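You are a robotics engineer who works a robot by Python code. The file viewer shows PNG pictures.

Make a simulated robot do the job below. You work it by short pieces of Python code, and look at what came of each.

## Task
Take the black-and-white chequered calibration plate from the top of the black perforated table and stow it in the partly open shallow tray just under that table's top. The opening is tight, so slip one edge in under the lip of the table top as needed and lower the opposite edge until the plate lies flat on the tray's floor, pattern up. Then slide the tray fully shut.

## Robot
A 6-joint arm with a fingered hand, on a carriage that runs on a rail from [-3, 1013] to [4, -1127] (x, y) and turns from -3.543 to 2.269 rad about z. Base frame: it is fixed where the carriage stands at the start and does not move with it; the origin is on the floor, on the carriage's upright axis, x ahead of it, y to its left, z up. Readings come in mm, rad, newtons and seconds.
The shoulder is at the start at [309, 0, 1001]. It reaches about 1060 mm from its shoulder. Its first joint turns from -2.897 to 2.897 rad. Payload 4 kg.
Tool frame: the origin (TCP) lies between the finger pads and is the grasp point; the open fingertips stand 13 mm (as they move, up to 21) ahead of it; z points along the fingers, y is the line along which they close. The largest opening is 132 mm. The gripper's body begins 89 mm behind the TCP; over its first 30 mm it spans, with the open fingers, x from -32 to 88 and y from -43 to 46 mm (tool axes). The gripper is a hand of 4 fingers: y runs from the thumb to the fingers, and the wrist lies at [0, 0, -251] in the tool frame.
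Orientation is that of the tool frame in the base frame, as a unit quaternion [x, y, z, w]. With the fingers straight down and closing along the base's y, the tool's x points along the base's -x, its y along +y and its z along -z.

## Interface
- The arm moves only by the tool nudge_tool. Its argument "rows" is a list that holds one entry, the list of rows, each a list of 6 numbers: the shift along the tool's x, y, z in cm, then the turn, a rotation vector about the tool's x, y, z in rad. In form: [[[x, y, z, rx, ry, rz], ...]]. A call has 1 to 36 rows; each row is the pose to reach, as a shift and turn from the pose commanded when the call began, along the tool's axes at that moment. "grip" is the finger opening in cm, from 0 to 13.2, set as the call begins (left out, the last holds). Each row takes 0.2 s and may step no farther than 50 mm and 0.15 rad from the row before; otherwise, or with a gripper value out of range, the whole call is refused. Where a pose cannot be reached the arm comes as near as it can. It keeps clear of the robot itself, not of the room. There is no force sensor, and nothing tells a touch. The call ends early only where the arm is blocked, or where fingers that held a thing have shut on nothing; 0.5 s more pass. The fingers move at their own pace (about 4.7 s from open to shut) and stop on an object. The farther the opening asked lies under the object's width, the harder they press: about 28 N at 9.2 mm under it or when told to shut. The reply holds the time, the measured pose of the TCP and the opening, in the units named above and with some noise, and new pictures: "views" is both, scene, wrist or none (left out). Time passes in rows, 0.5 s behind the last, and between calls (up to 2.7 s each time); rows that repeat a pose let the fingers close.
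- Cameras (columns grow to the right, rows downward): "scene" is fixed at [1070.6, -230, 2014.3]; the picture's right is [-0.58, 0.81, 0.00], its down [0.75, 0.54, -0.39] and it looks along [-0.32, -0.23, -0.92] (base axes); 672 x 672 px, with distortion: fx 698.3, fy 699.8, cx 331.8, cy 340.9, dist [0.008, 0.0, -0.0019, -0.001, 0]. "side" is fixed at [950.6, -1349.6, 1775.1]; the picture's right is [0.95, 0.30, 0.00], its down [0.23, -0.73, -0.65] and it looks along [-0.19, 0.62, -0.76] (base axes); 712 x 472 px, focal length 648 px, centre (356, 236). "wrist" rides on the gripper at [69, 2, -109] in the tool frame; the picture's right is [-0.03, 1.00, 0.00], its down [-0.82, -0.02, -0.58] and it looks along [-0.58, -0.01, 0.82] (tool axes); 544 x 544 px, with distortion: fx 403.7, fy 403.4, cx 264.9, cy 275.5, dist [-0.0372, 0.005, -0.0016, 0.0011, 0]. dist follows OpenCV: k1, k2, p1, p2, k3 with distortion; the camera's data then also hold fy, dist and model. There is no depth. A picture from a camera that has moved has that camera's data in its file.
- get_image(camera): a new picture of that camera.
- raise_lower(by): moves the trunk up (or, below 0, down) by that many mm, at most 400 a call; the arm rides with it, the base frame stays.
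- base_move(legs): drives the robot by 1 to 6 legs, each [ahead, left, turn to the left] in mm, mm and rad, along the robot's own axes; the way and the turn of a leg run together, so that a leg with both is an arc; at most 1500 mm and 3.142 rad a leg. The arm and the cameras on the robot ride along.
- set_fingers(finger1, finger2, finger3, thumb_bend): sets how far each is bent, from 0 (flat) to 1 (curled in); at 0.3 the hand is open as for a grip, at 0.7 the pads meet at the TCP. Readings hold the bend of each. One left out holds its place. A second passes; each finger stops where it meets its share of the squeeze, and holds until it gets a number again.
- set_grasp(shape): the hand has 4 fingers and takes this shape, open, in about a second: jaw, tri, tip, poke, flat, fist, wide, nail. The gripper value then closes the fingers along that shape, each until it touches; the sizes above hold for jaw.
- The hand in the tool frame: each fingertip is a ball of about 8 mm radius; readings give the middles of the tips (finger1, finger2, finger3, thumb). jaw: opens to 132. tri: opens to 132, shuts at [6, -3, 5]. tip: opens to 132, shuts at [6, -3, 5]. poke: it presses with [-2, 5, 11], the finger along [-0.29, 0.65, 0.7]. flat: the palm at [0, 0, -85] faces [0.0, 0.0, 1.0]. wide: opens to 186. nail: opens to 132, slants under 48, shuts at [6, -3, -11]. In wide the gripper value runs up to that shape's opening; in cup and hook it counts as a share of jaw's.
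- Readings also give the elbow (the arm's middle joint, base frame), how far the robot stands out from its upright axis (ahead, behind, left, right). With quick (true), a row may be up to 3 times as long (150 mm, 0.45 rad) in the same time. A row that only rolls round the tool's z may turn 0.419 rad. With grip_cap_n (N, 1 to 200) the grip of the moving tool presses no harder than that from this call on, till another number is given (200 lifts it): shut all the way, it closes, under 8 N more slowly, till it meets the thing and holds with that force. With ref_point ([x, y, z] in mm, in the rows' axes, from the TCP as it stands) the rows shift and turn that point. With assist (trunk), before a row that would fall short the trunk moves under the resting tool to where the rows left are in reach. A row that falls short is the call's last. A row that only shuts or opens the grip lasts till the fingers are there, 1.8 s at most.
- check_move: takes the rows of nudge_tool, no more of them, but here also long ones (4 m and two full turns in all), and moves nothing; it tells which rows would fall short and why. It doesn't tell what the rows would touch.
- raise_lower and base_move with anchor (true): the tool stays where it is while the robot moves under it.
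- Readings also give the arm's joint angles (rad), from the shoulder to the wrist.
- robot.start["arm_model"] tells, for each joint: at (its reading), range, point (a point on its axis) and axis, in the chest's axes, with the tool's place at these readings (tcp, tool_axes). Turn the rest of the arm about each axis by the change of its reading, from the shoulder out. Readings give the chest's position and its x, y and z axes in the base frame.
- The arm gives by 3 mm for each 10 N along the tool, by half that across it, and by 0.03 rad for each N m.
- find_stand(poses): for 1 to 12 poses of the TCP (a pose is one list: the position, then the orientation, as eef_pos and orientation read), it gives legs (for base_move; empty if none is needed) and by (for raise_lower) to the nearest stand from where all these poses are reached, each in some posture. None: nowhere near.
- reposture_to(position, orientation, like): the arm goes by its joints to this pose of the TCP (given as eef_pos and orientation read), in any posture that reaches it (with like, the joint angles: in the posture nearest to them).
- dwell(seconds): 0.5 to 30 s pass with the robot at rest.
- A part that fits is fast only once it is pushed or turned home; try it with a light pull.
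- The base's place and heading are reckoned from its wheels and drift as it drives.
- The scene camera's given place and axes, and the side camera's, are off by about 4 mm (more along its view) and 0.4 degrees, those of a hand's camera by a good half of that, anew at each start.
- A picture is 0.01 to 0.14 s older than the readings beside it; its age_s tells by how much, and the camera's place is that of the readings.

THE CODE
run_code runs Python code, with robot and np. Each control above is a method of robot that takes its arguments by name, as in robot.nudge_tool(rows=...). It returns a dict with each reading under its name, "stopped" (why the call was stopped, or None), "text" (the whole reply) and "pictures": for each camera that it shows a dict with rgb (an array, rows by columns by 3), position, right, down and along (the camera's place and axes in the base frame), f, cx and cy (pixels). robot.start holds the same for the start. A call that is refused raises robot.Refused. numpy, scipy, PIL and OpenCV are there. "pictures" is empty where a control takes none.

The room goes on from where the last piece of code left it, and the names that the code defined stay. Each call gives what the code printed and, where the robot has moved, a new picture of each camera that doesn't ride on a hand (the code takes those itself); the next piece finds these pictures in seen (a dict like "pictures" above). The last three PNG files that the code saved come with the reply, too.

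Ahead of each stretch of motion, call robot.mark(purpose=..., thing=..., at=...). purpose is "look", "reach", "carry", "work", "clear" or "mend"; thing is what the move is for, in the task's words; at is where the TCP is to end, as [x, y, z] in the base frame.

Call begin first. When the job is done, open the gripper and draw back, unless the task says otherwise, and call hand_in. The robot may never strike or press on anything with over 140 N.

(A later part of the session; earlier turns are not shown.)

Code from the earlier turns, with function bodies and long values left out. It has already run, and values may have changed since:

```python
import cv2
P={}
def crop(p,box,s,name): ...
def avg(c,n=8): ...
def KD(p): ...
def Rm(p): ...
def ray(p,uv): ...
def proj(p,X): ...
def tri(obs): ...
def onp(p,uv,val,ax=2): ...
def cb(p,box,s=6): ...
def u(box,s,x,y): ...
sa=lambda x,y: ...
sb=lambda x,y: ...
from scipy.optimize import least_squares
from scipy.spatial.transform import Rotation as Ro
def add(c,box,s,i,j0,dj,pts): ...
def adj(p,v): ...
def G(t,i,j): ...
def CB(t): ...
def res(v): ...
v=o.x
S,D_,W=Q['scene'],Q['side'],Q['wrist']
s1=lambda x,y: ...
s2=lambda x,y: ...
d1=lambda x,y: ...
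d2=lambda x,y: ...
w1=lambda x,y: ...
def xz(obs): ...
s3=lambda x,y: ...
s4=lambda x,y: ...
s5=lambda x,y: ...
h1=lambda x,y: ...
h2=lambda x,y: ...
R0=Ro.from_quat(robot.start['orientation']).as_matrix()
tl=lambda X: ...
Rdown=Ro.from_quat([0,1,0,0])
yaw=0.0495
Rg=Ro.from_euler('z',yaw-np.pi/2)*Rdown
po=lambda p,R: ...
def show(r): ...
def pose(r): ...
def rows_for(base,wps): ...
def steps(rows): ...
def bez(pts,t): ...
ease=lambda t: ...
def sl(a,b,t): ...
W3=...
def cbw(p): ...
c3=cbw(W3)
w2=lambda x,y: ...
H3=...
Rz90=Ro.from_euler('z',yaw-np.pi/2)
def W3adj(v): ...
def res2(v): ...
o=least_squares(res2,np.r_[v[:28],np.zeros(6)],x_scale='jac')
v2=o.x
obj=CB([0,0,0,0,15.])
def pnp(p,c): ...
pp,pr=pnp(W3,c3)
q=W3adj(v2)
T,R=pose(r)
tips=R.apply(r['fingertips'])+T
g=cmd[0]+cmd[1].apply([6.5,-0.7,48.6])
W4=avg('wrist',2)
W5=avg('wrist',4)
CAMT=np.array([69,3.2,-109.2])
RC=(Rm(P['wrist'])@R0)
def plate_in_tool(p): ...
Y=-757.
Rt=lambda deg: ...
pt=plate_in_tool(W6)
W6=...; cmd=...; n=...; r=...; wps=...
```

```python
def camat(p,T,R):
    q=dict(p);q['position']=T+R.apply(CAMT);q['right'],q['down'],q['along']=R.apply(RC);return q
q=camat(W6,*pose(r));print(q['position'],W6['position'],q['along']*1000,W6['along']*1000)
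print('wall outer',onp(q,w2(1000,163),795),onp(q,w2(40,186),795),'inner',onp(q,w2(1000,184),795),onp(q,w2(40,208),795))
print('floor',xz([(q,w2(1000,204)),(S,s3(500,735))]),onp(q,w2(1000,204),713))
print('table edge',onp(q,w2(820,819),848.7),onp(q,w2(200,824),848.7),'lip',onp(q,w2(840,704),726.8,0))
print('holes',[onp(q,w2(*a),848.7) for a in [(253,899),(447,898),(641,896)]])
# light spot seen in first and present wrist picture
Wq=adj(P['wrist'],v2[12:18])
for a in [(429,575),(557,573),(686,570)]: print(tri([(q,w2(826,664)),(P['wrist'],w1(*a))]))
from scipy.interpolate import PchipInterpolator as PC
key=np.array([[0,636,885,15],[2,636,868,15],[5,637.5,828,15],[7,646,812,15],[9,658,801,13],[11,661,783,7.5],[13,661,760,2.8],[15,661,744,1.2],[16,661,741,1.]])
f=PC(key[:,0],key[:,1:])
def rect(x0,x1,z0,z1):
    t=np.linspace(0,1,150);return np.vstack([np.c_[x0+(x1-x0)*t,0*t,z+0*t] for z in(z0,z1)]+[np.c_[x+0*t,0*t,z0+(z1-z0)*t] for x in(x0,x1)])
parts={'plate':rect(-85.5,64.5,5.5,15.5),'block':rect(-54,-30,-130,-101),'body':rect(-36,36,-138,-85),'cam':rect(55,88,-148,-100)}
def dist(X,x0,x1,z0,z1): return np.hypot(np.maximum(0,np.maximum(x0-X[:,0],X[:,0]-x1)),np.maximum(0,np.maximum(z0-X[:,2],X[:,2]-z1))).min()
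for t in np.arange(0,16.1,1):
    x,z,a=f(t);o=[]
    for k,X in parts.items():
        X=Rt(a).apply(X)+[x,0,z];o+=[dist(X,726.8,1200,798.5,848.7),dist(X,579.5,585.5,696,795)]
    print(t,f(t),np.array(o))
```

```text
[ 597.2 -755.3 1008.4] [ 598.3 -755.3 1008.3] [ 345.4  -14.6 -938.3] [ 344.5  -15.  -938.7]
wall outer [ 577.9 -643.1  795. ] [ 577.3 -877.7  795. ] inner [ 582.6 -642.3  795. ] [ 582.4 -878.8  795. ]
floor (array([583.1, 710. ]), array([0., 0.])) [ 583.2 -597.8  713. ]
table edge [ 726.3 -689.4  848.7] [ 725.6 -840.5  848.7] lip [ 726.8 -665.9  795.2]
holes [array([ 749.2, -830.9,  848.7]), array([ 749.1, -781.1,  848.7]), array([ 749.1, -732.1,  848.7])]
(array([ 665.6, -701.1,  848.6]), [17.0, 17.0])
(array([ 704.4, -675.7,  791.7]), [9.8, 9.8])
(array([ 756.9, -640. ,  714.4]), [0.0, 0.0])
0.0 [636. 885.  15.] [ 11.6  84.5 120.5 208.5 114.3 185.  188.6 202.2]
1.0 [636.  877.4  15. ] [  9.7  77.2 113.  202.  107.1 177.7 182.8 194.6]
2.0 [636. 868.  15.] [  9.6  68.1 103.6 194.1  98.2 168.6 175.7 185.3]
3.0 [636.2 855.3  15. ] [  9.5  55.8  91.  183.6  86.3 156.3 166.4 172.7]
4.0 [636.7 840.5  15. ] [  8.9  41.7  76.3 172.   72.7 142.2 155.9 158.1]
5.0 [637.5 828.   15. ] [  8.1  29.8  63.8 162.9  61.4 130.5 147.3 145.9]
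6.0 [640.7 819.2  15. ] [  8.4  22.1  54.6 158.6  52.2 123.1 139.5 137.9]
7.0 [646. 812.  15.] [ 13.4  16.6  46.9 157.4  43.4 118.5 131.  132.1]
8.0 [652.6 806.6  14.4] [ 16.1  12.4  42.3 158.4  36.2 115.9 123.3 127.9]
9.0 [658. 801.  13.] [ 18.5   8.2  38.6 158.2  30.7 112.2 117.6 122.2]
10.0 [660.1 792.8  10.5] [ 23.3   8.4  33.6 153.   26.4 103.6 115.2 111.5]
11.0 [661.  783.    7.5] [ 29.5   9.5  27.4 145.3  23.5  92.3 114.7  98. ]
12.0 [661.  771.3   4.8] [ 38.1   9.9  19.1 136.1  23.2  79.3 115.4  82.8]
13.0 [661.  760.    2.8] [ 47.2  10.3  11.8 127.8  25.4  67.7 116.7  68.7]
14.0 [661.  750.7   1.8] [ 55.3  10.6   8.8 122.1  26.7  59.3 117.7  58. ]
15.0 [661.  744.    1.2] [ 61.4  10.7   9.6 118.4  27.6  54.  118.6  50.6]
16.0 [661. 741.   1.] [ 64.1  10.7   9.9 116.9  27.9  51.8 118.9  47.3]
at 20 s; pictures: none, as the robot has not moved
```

```python
key=np.array([[0,636,885,15],[2,634.5,868,15],[5,635,827,15],[7,644,811,15],[9,656.5,800,13],[11,659,783,7.5],[13,658.7,760,2.8],[15,658.5,743,1.2],[16,658.5,738,0.9]])
f=PC(key[:,0],key[:,1:])
wps=[(np.array([f(t)[0],Y,f(t)[1]]),Rt(f(t)[2])) for t in range(1,17)]
rows=rows_for(cmd,wps);print(steps(rows));t=robot.check_move(rows=rows)['text'];print(t)
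if t.startswith('every'):
    robot.mark(purpose='carry',thing='chequered calibration plate',at=[658.5,Y,727])
    r=robot.nudge_tool(rows=rows);show(r);cmd=wps[-1]
    W7=avg('wrist',4);print(plate_in_tool(W7))
    crop(W7,(0,0,544,544),2,'w.png');crop(avg('side',4),(210,230,380,400),6,'b.png')
```

```text
(np.float64(15.24381073287213), np.float64(0.05265504353627018))
every row is in reach
fingertips at the last pose, as now bent (base frame): [[640.0, -697.0, 732.0], [676.0, -697.0, 732.0], [676.0, -817.0, 732.0], [640.0, -817.0, 732.0]]
{'stopped': None, 't': 23.7, 'eef_pos': [658.6, -758.5, 737.1], 'orientation': [-0.001, 1.0, -0.001, -0.008], 'gripper_width': 105.6, 'bend': [0.38, 0.38, 0.39, 0.39], 'fingertips': [[17.8, 58.9, 6.3], [-18.6, 59.7, 6.5], [-18.2, -60.2, 6.4], [17.6, -59.7, 6.1]], 'joint angles': [0.782, 0.667, 0.0, 2.019, -0.033, 0.464, -2.327], 'robot x, y, heading': [3.8, -410.2, -0.0], 'chest position': [309.8, -410.0, 999.8]}
None
at 24 s; pictures: scene, side, w.png, b.png
```

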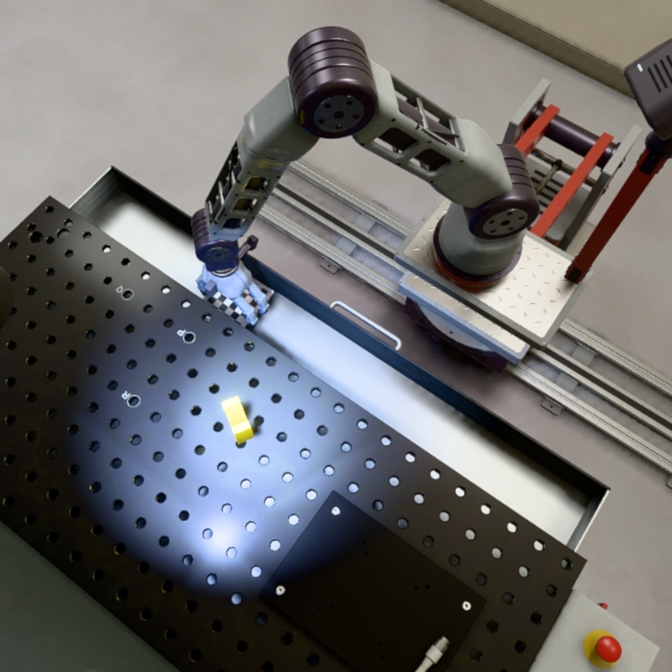

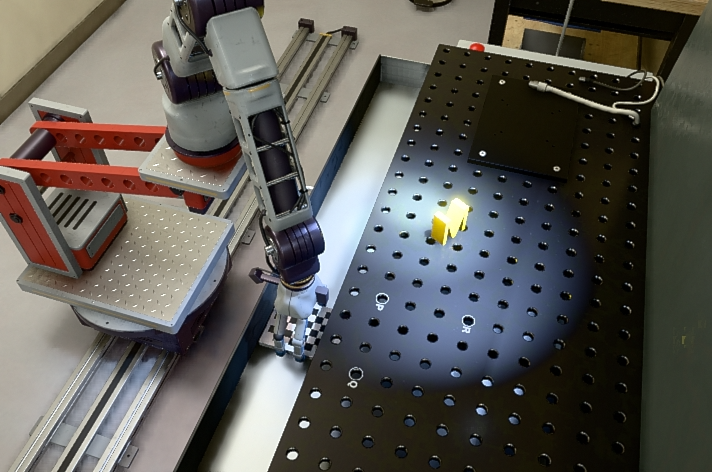

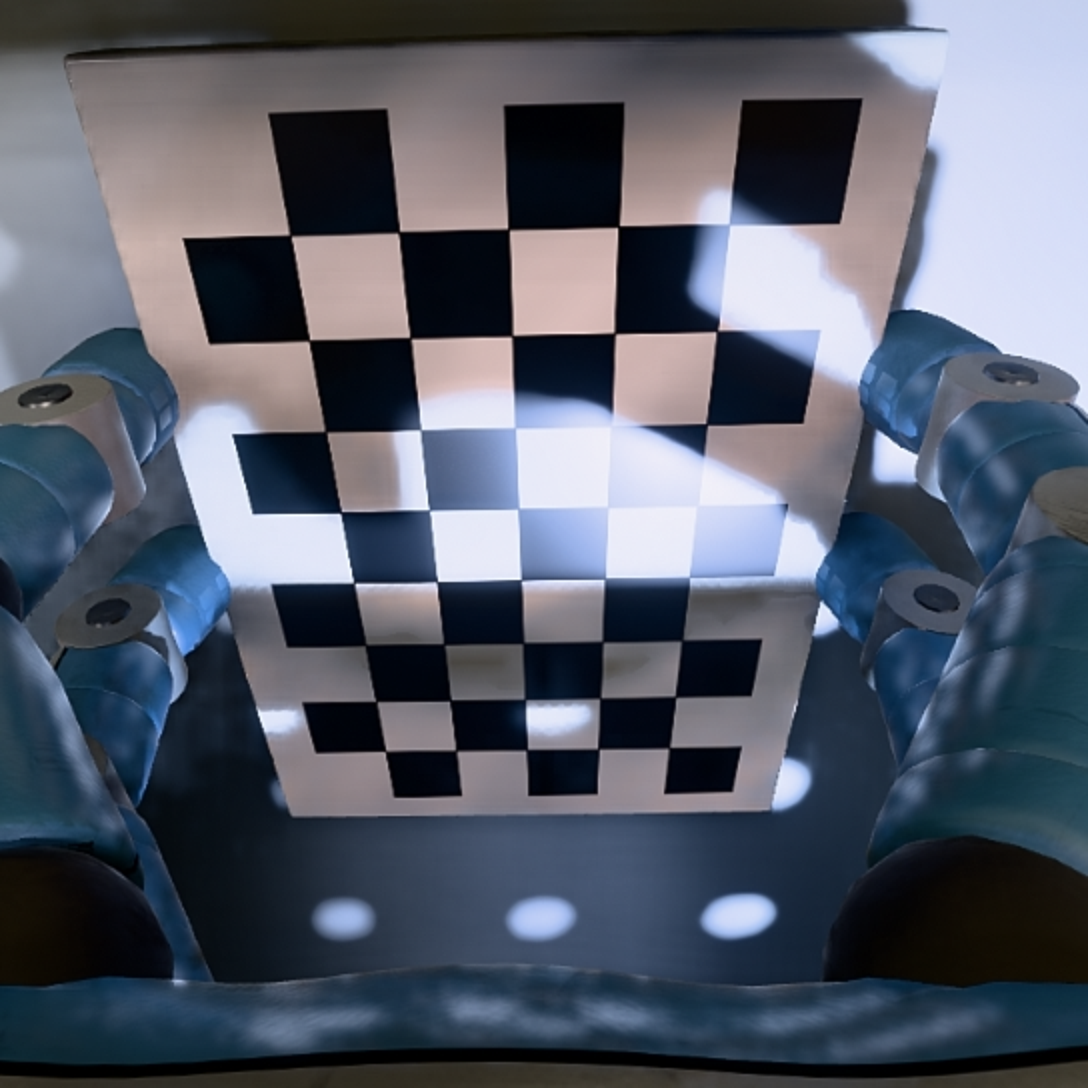

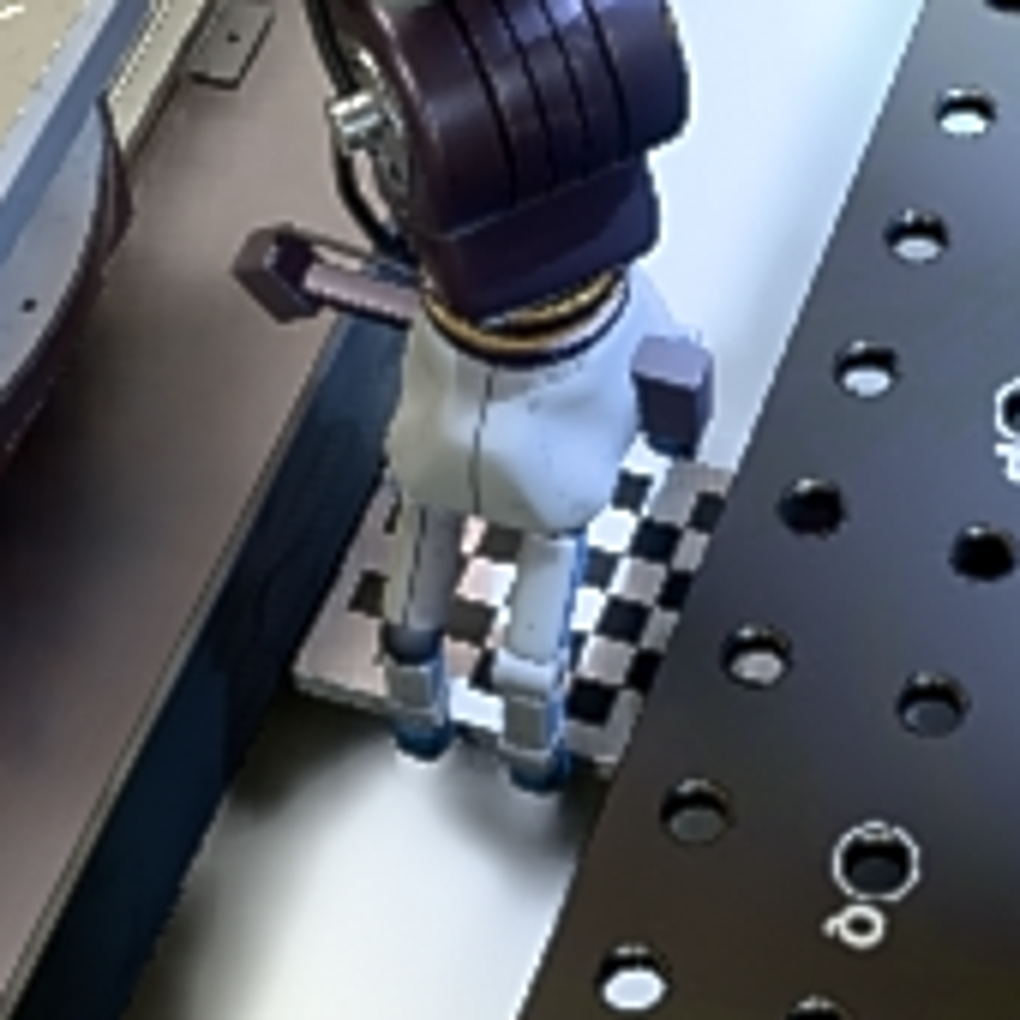

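```python
q7=camat(W7,*pose(r))
print(tri([(q7,w2(783,785)),(q,w2(826,664))]),tri([(q7,w2(783,785)),(P['wrist'],w1(686,570))]))
for z in (705,710,715):
    print(z,[onp(q7,w2(*a),z) for a in [(343,918),(541,918),(739,916)]],[round(onp(P['wrist'],w1(*a),z)[1],1) for a in [(301,577),(429,575),(557,573),(686,570),(816,568),(946,566),(1076,563)]])
```

```text
(array([ 746.4, -673.7,  728.4]), [26.4, 26.4]) (array([ 839.9, -657.6,  631.6]), [11.6, 11.6])
705 [array([ 827.2, -820.6,  705. ]), array([ 828.1, -758.2,  705. ]), array([ 828.8, -696.1,  705. ])] [np.float64(-823.6), np.float64(-762.4), np.float64(-701.8), np.float64(-641.3), np.float64(-580.6), np.float64(-520.1), np.float64(-459.7)]
710 [array([ 818.9, -818.3,  710. ]), array([ 819.8, -758.1,  710. ]), array([ 820.4, -698.1,  710. ])] [np.float64(-820.8), np.float64(-760.3), np.float64(-700.4), np.float64(-640.6), np.float64(-580.6), np.float64(-520.8), np.float64(-461.1)]
715 [array([ 810.6, -816. ,  715. ]), array([ 811.4, -758. ,  715. ]), array([ 812.1, -700.2,  715. ])] [np.float64(-818.0), np.float64(-758.2), np.float64(-699.0), np.float64(-639.9), np.float64(-580.6), np.float64(-521.5), np.float64(-462.5)]
at 24 s; pictures: none, as the robot has not moved
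```

```python
wps=[(np.array([658.5,Y,z]),Rt(a)) for z,a in [(734,.7),(729.5,.4),(726,.1),(724,0)]]
r=robot.nudge_tool(rows=rows_for(cmd,wps));show(r);cmd=wps[-1]
W8=avg('wrist',4)
crop(W8,(0,0,544,544),2,'w.png');crop(avg('side',4),(210,230,380,400),6,'b.png')
```

```text
{'stopped': None, 't': 24.6, 'eef_pos': [658.3, -758.1, 728.4], 'orientation': [-0.002, 1.0, 0.001, 0.001], 'gripper_width': 105.7, 'bend': [0.38, 0.38, 0.39, 0.39], 'fingertips': [[17.8, 58.9, 6.3], [-18.6, 59.7, 6.5], [-18.2, -60.2, 6.4], [17.6, -59.7, 6.1]], 'joint angles': [0.789, 0.684, 0.0, 2.025, 0.002, 0.433, -2.363], 'robot x, y, heading': [3.8, -410.2, -0.0], 'chest position': [309.6, -409.8, 999.9]}
at 25 s; pictures: scene, side, w.png, b.png
```

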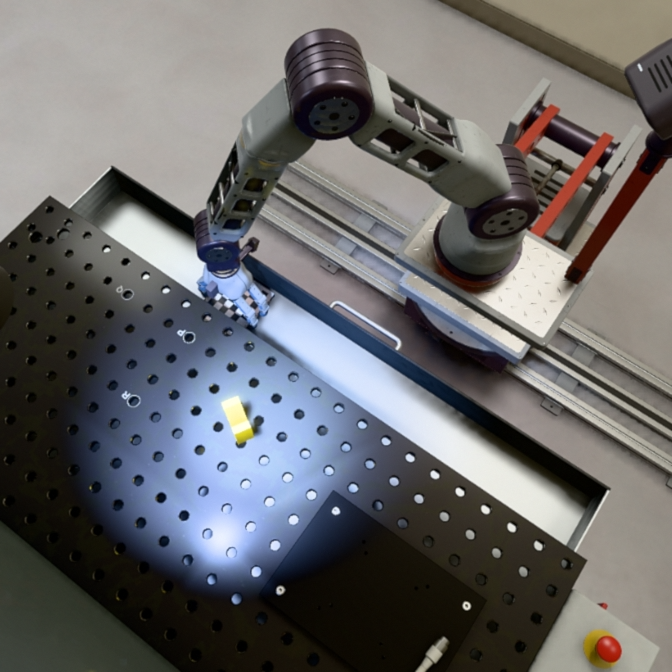

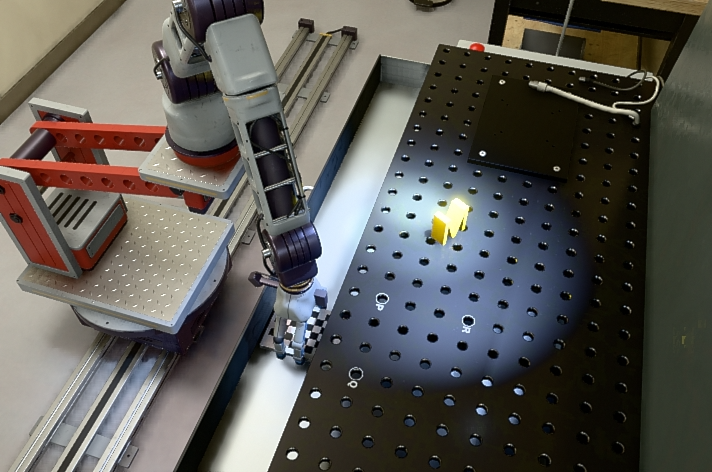

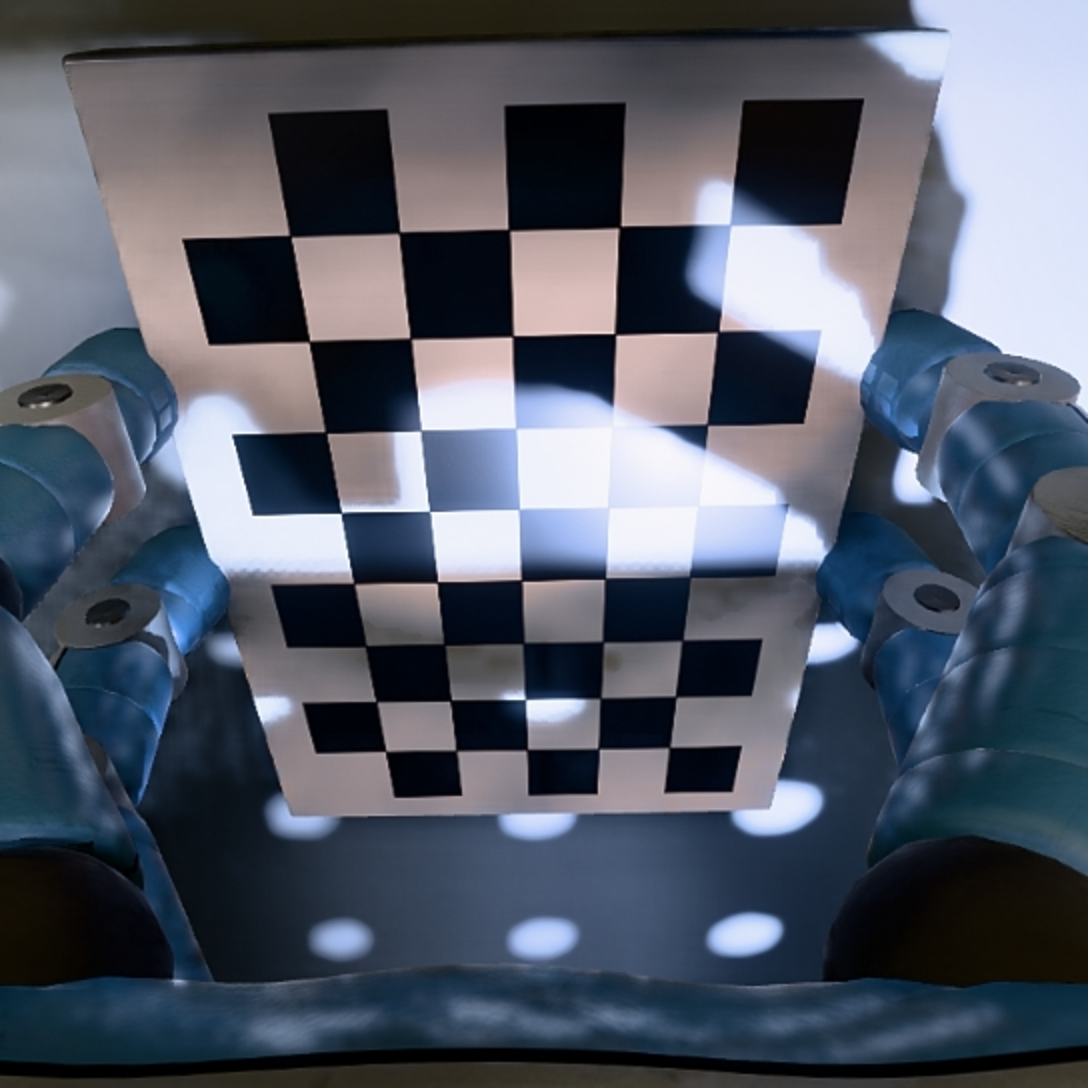

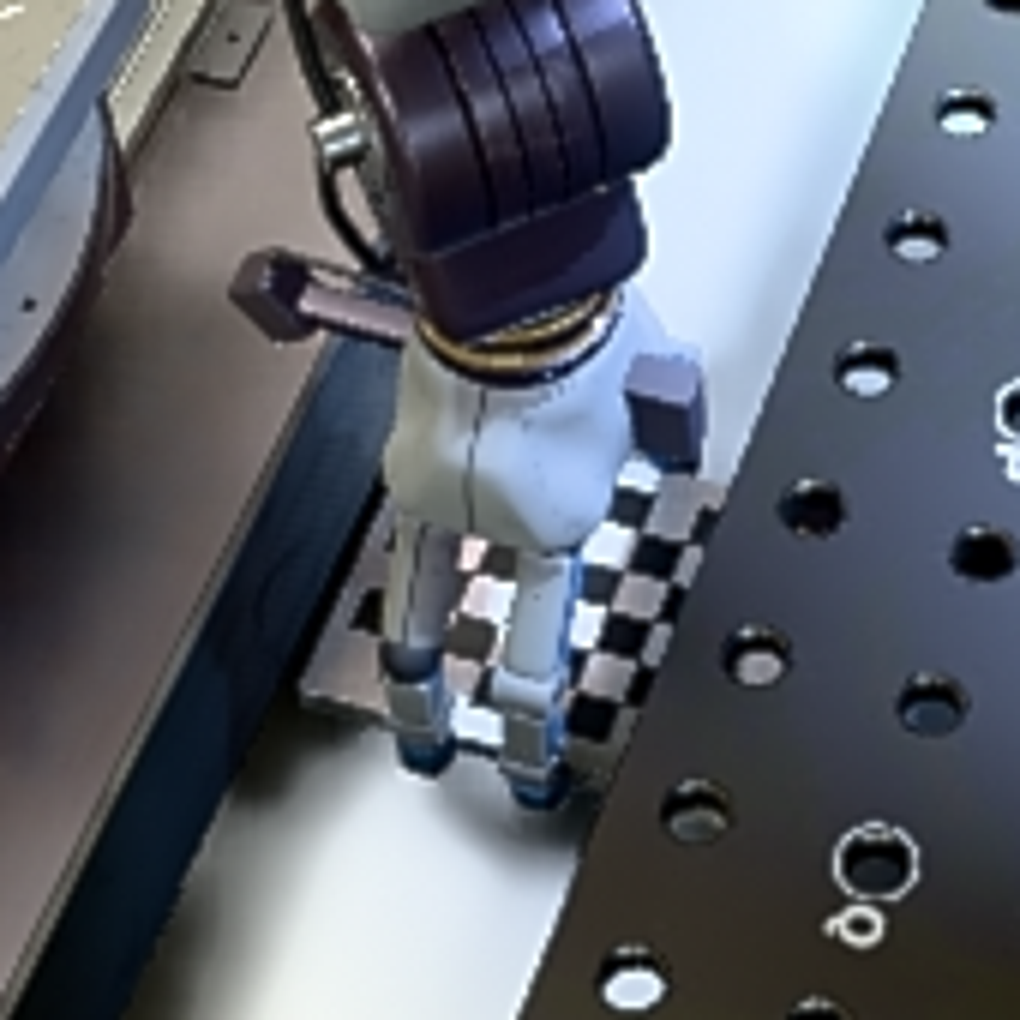

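```python
def Rh(yawd,tilt): return Ro.from_euler('y',-np.radians(tilt))*Ro.from_euler('z',-np.radians(yawd))*Rdown
c0=(np.array([658.5,Y,728.5]),Rt(0))
key=np.array([[0,658.5,Y,728.5,0,0],[1,658.5,Y,737,0,0],[2,657,Y,757,1,0],[4,645,Y,805,11,0],[6,612,Y+2,830,26,0],[8,562,Y+5,836,42,1.5],[10,515,Y+8,828,58,5],[12,487,Y+10,798,73,9.5],[14,481,Y+12,758,86,13.5],[15,483,Y+12,745,89.5,14.7],[16,488,Y+12,740,90,15]])
f=PC(key[:,0],key[:,1:])
fing=np.vstack([np.linspace([sx*18,sy*a[0],a[1]],[sx*18,sy*b[0],b[1]],10) for sx in(1,-1) for sy in(1,-1) for a,b in [((69,5),(68,-15)),((68,-15),(58,-46)),((58,-46),(30,-85))]])
for t in np.arange(0,16.1,1):
    a=f(t);R=Rh(*a[3:]);X=R.apply(fing)+a[:3];B=R.apply(parts['block'])+a[:3]
    print(t,a,np.array([dist(X,725,1200,797,849)-10,dist(X,577.5,583.5,696,795)-10,dist(B,725,1200,797,849)]))
wout=[(f(t)[:3],Rh(*f(t)[3:])) for t in range(1,17)]
rows=rows_for(cmd,wout+[(np.array([x,Y+12,740]),Rh(90,15)) for x in (530,570,610,650,680)]);print(steps(rows));print(robot.check_move(rows=rows)['text'])
```

```text
0.0 [ 658.5 -757.   728.5    0.     0. ] [38.5 47.  12.5]
1.0 [ 658.5 -757.   737.     0.     0. ] [38.5 47.  12.5]
2.0 [ 657. -757.  757.    1.    0.] [39.  44.3 16.7]
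3.0 [ 652.6 -757.   782.3    4.9    0. ] [38.6 35.3 39. ]
4.0 [ 645. -757.  805.   11.    0.] [39.2 21.1 63.1]
5.0 [ 631.3 -756.3  820.4   18.1    0. ] [45.2 12.4 83.9]
6.0 [ 612. -755.  830.   26.    0.] [ 56.6  22.3 104.3]
7.0 [ 588.1 -753.6  834.2   33.9    0.5] [ 73.4  26.4 127. ]
8.0 [ 562.  -752.   836.    42.     1.5] [ 93.3  28.6 153.9]
9.0 [ 536.8 -750.4  833.6   50.1    3. ] [113.5  25.8 181.3]
10.0 [ 515. -749.  828.   58.    5.] [131.8  24.  207.3]
11.0 [ 497.8 -748.   815.7   65.7    7.2] [146.8  16.3 228.7]
12.0 [ 487.  -747.   798.    73.     9.5] [156.9  11.8 244.5]
13.0 [ 482.8 -745.8  777.6   80.1   11.7] [161.9  14.1 255.3]
14.0 [ 481.  -745.   758.    86.    13.5] [166.8  17.2 264. ]
15.0 [ 483.  -745.   745.    89.5   14.7] [168.2  16.3 267.2]
16.0 [ 488. -745.  740.   90.   15.] [164.7  11.6 263.1]
(np.float64(42.000000000000064), np.float64(0.14330758717570816))
every row is in reach
fingertips at the last pose, as now bent (base frame): [[739.0, -727.0, 750.0], [739.0, -763.0, 750.0], [623.0, -763.0, 719.0], [623.0, -727.0, 719.0]]
at 25 s; pictures: scene, side
```

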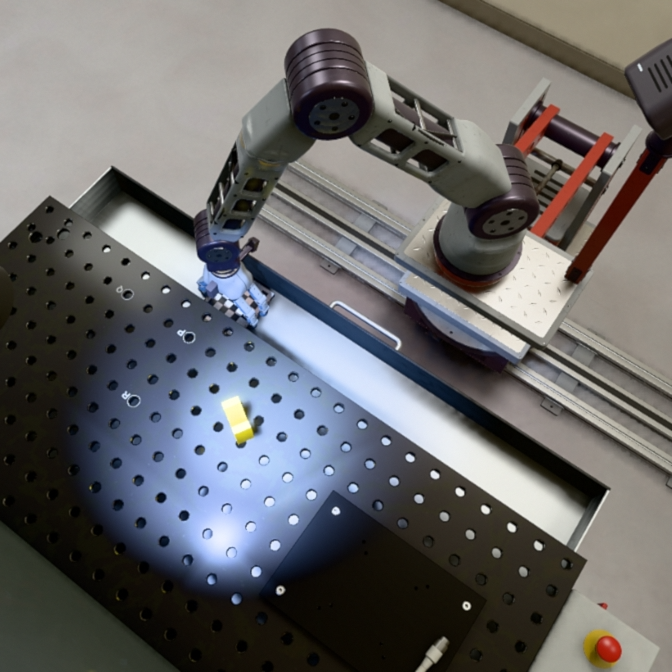

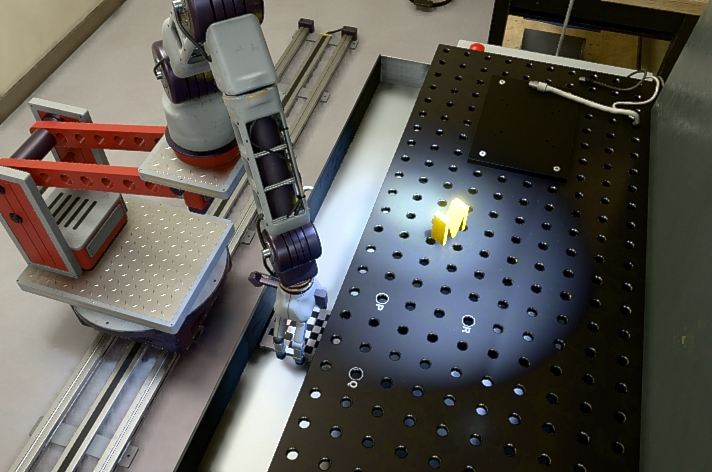

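```python
key[3,1:4]=[648,Y,810];key[4,3]=835;key[5,3]=840;key[6,1:4]=[512,Y+8,831];key[7,1]=483;key[8,1]=479
f=PC(key[:,0],key[:,1:]);wout=[(f(t)[:3],Rh(*f(t)[3:])) for t in range(1,17)]
robot.mark(purpose='clear',thing='chequered calibration plate',at=[658.5,Y,729])
wps=[(np.array([658.5,Y,z]),Rt(0)) for z in (725.5,727,728)]
r=robot.nudge_tool(rows=rows_for(cmd,wps),grip=12.2);show(r);cmd=wps[-1]
if r['gripper_width']>117:
    robot.mark(purpose='reach',thing='shallow tray',at=[488,Y+12,740])
    r=robot.nudge_tool(rows=rows_for(cmd,wout));show(r);cmd=wout[-1]
W9=avg('wrist',4);D9=avg('side',4);S9=avg('scene',4)
crop(W9,(0,0,544,544),2,'w.png');crop(D9,(130,230,380,420),5,'b.png');crop(S9,(170,190,330,350),6,'a.png')
```

```text
{'stopped': None, 't': 25.7, 'eef_pos': [658.1, -758.1, 728.0], 'orientation': [-0.002, 1.0, 0.001, 0.001], 'gripper_width': 119.2, 'bend': [0.33, 0.34, 0.34, 0.34], 'fingertips': [[17.9, 67.8, 6.6], [-19.2, 67.5, 6.3], [-18.3, -67.5, 6.0], [18.5, -68.8, 5.8]], 'joint angles': [0.791, 0.684, 0.0, 2.025, 0.002, 0.431, -2.365], 'robot x, y, heading': [3.8, -410.2, -0.0], 'chest position': [309.8, -410.0, 999.7]}
{'stopped': None, 't': 29.4, 'eef_pos': [487.2, -746.5, 739.9], 'orientation': [0.7, 0.702, 0.09, 0.092], 'gripper_width': 120.7, 'bend': [0.33, 0.33, 0.33, 0.33], 'fingertips': [[18.3, 69.2, 4.8], [-17.6, 68.3, 5.3], [-18.4, -68.8, 5.3], [17.8, -69.0, 5.3]], 'joint angles': [1.25, 0.531, 0.0, 2.433, 1.22, 0.262, -2.449], 'robot x, y, heading': [3.8, -410.2, -0.0], 'chest position': [309.7, -410.0, 999.8]}
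at 29 s; pictures: scene, side, w.png, b.png, a.png
```

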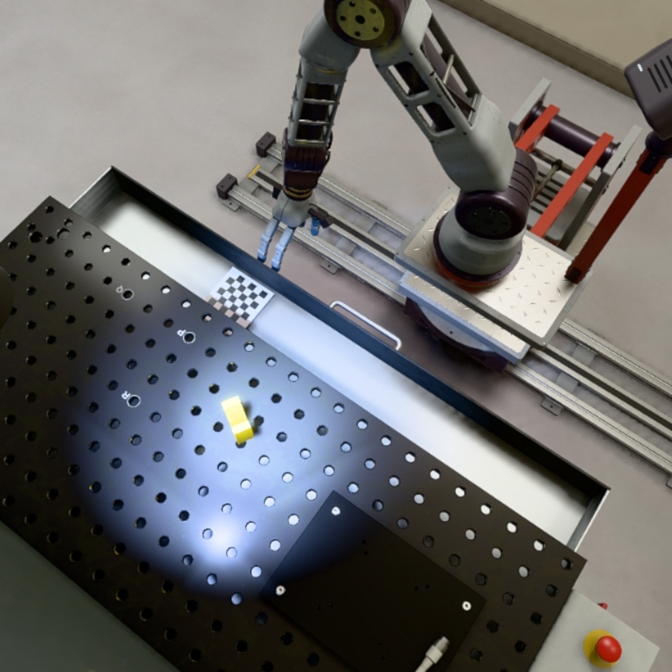

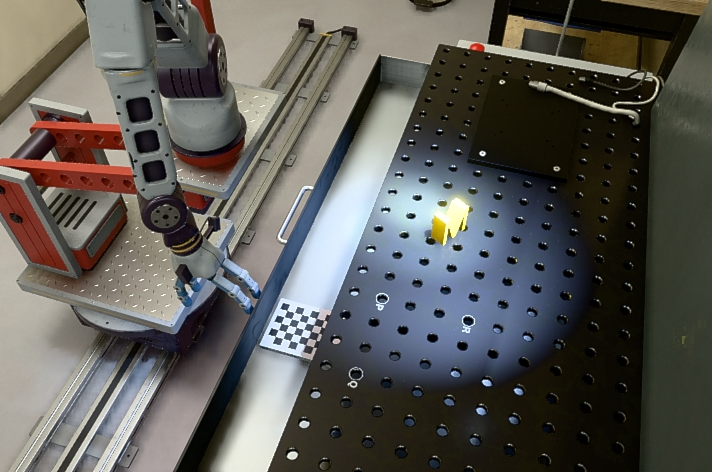

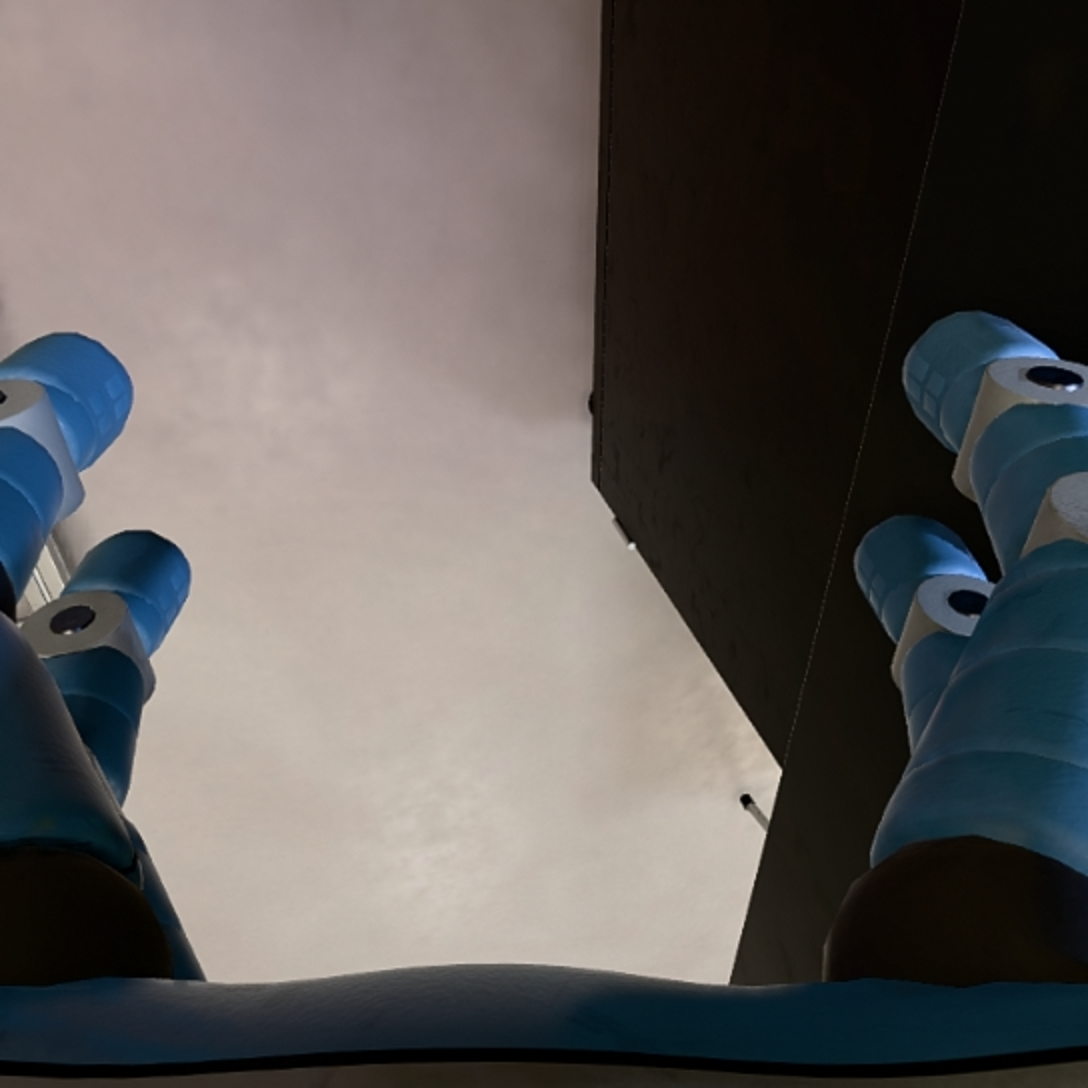

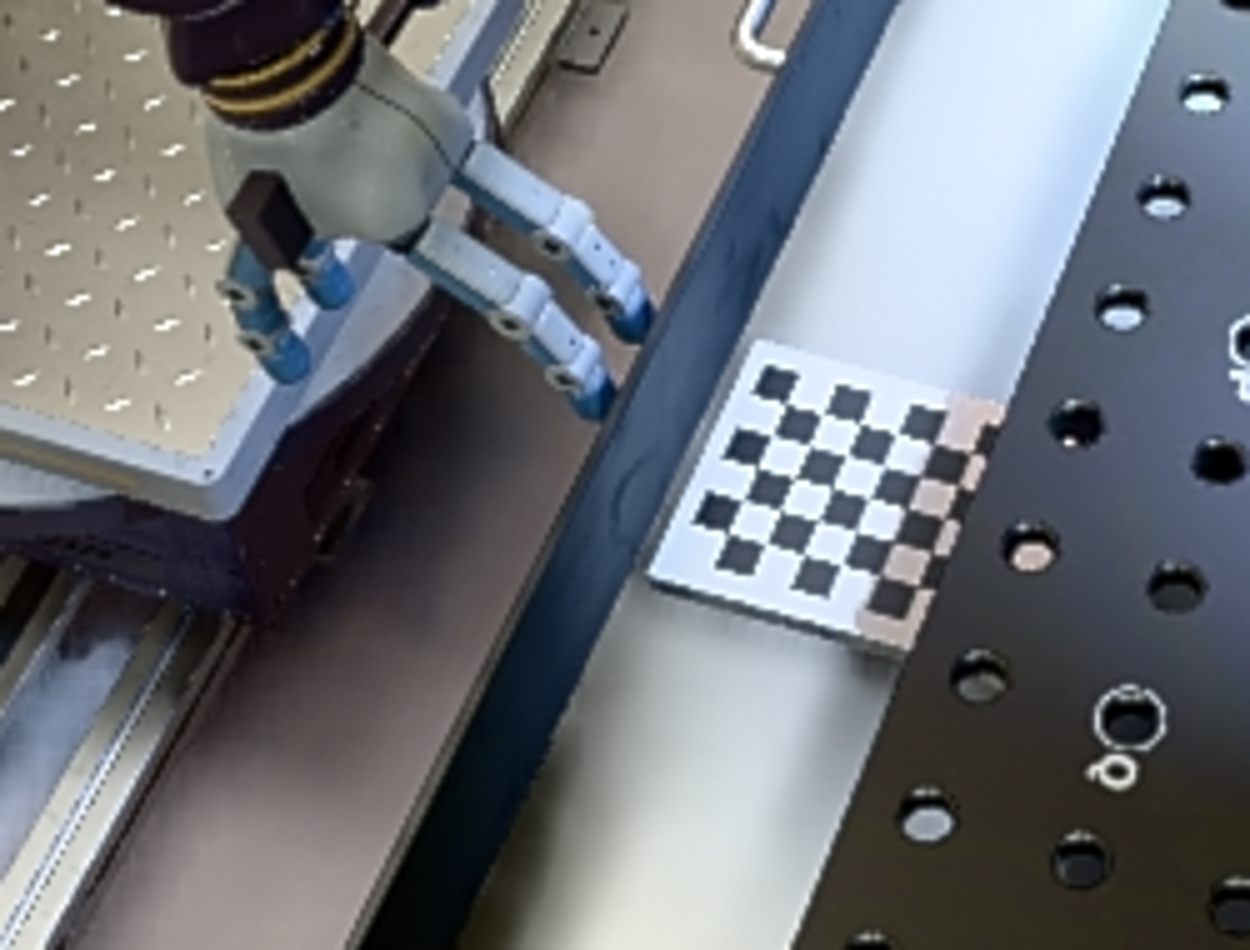

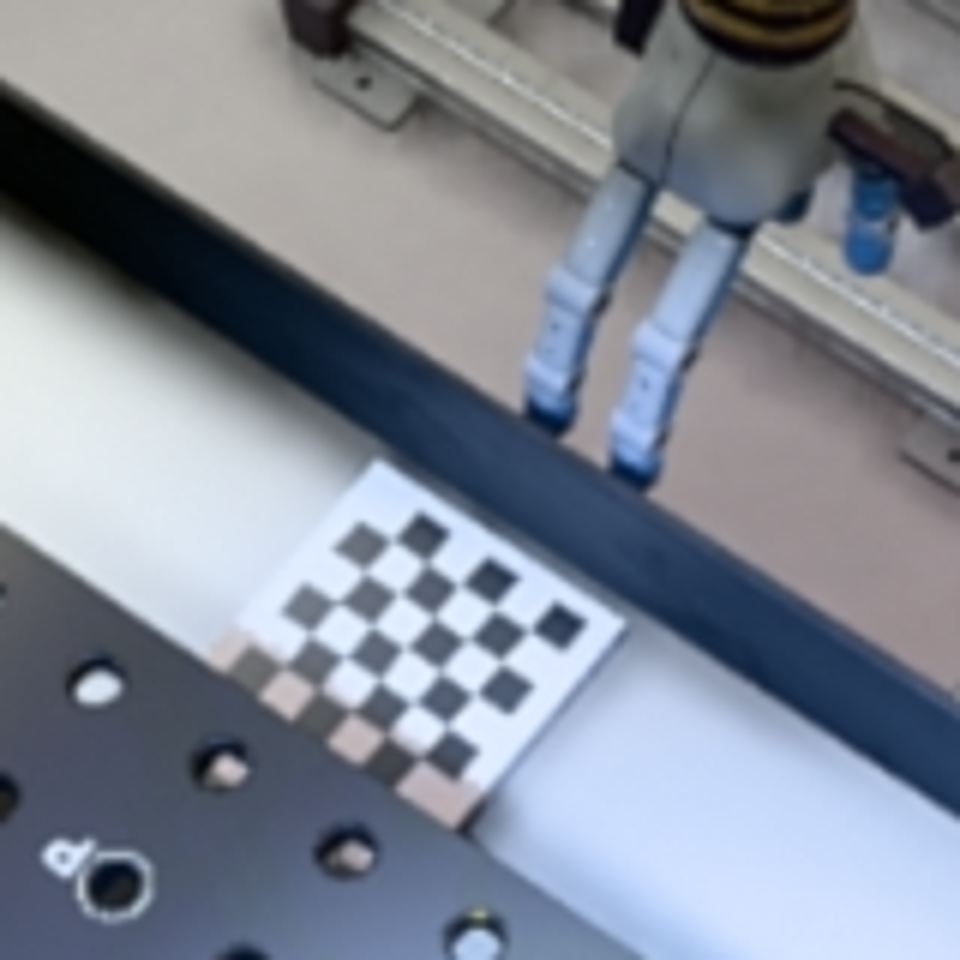

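```python
q9=camat(W9,*pose(r))
print('cabinet corner',tri([(q9,w2(592,481)),(P['wrist'],w1(160,95))]),onp(q9,w2(592,481),-1150,1),onp(q9,w2(778,765),-1150,1),'front bottom',onp(q9,w2(860,460),578,0))
n=15
wps=[(np.array([488+(648-488)*ease(k/n),Y+12,740]),Rh(90,15)) for k in range(1,n+1)]
robot.mark(purpose='work',thing='shallow tray',at=[655,Y+12,740])
r=robot.nudge_tool(rows=rows_for(cmd,wps));show(r);cmd=wps[-1]
def gam(p,g=.5): return {'rgb':np.clip((p['rgb']/255.)**g*255,0,255).astype(np.uint8)}
W10=avg('wrist',4);crop(gam(W10),(0,0,544,544),2,'w.png')
```

```text
cabinet corner (array([  735.6, -1167. ,    56.8]), [0.6, 0.6]) [  725.4 -1150.     84.5] [  726.3 -1150.    513.7] front bottom [ 578.  -771.2  704. ]
{'stopped': None, 't': 32.9, 'eef_pos': [647.8, -745.9, 739.0], 'orientation': [0.7, 0.702, 0.092, 0.092], 'gripper_width': 122.2, 'bend': [0.31, 0.31, 0.33, 0.33], 'fingertips': [[18.2, 73.3, 3.8], [-17.7, 72.0, 3.7], [-18.4, -68.8, 5.3], [17.8, -69.0, 5.3]], 'joint angles': [0.895, 0.609, 0.0, 2.204, 0.909, 0.26, -1.772], 'robot x, y, heading': [3.8, -410.2, -0.0], 'chest position': [309.8, -410.0, 999.8]}
at 33 s; pictures: scene, side, w.png
```

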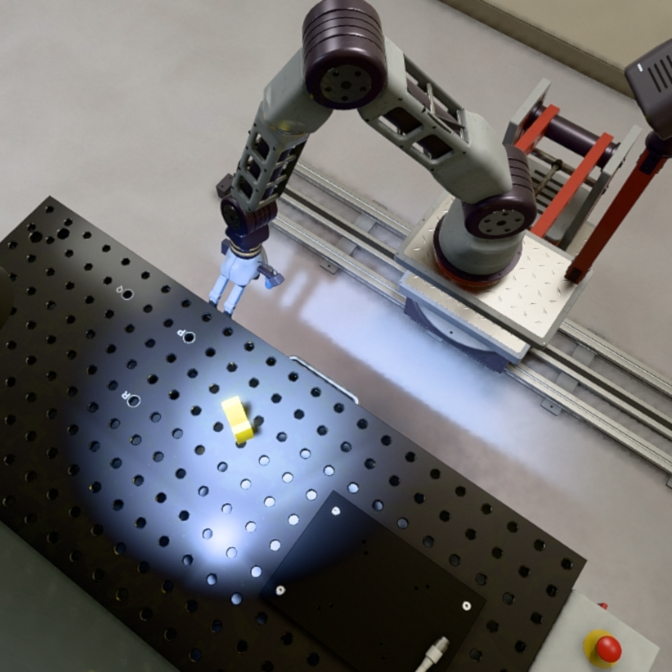

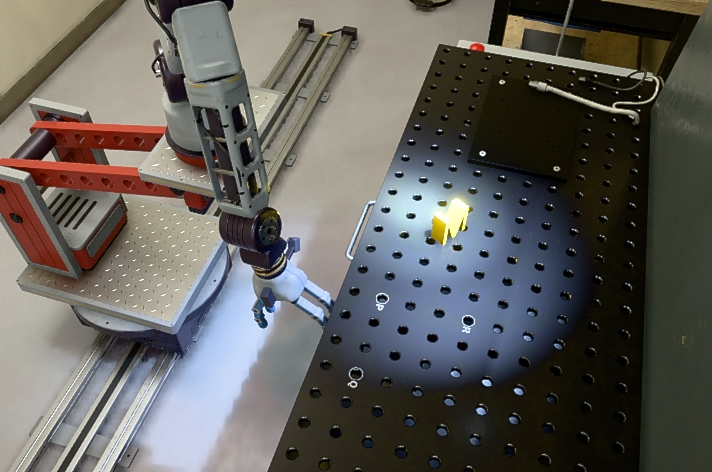

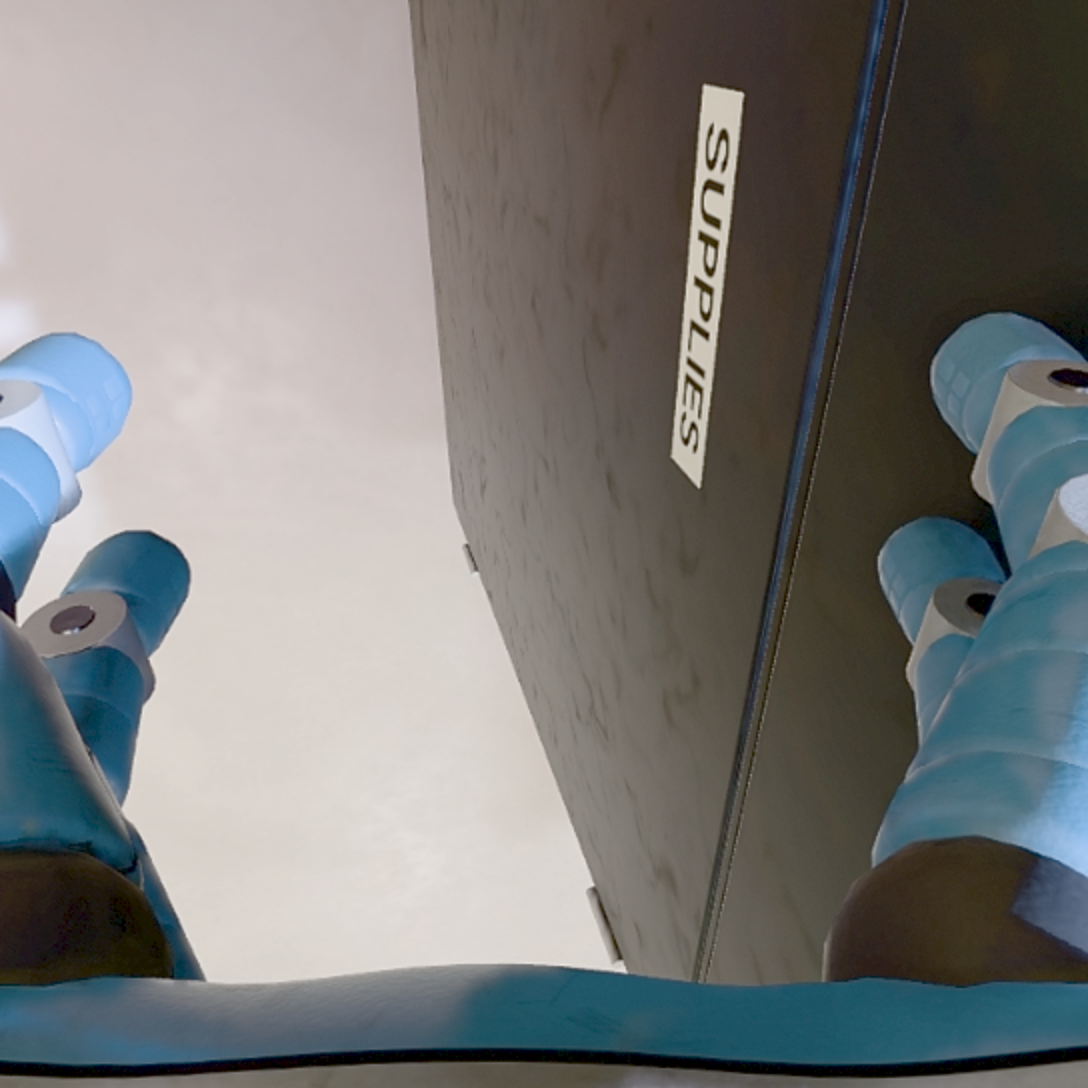

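```python
from scipy.ndimage import map_coordinates
def hprof(img,cam):
    xs=np.arange(520,730,.25);g=img['rgb'].astype(float).mean(2);out=0
    for y in np.arange(-560,-455,3.):
        uv=proj(cam,np.c_[xs,xs*0+y,xs*0+741]);out=out+map_coordinates(g,[uv[:,1],uv[:,0]],order=3)
    return xs,out/35
def hx(img,cam,lo,hi):
    xs,p=hprof(img,cam);m=(xs>lo)&(xs<hi);return xs[m][np.argmax(p[m])]
D10=avg('side',4);S10=avg('scene',4)
print('open',hx(D9,D_,530,555),hx(S9,S,530,555),'now',hx(D10,D_,675,702),hx(S10,S,675,696))
wps=[(np.array([x,Y+12,740]),Rh(90,15)) for x in (650,652,654)]
r=robot.nudge_tool(rows=rows_for(cmd,wps));show(r);cmd=wps[-1]
D11=avg('side',4);S11=avg('scene',4)
print('now',hx(D11,D_,675,702),hx(S11,S,675,696))
W11=avg('wrist',4);crop(gam(W11),(0,0,544,544),2,'w.png')
crop({'rgb':np.hstack([D10['rgb'][190:275,335:395],D11['rgb'][190:275,335:395]])},(0,0,120,85),10,'b.png')
```

```text
open 538.25 540.0 now 688.5 689.5
{'stopped': None, 't': 34.0, 'eef_pos': [653.2, -746.3, 740.2], 'orientation': [0.702, 0.7, 0.094, 0.092], 'gripper_width': 120.7, 'bend': [0.34, 0.34, 0.33, 0.33], 'fingertips': [[17.8, 68.6, 5.5], [-17.6, 68.0, 4.9], [-18.4, -68.8, 5.3], [17.8, -69.0, 5.3]], 'joint angles': [0.885, 0.611, 0.0, 2.197, 0.899, 0.262, -1.749], 'robot x, y, heading': [3.8, -410.2, -0.0], 'chest position': [309.7, -410.0, 999.8]}
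now 689.25 689.75
at 34 s; pictures: scene, side, w.png, b.png
```

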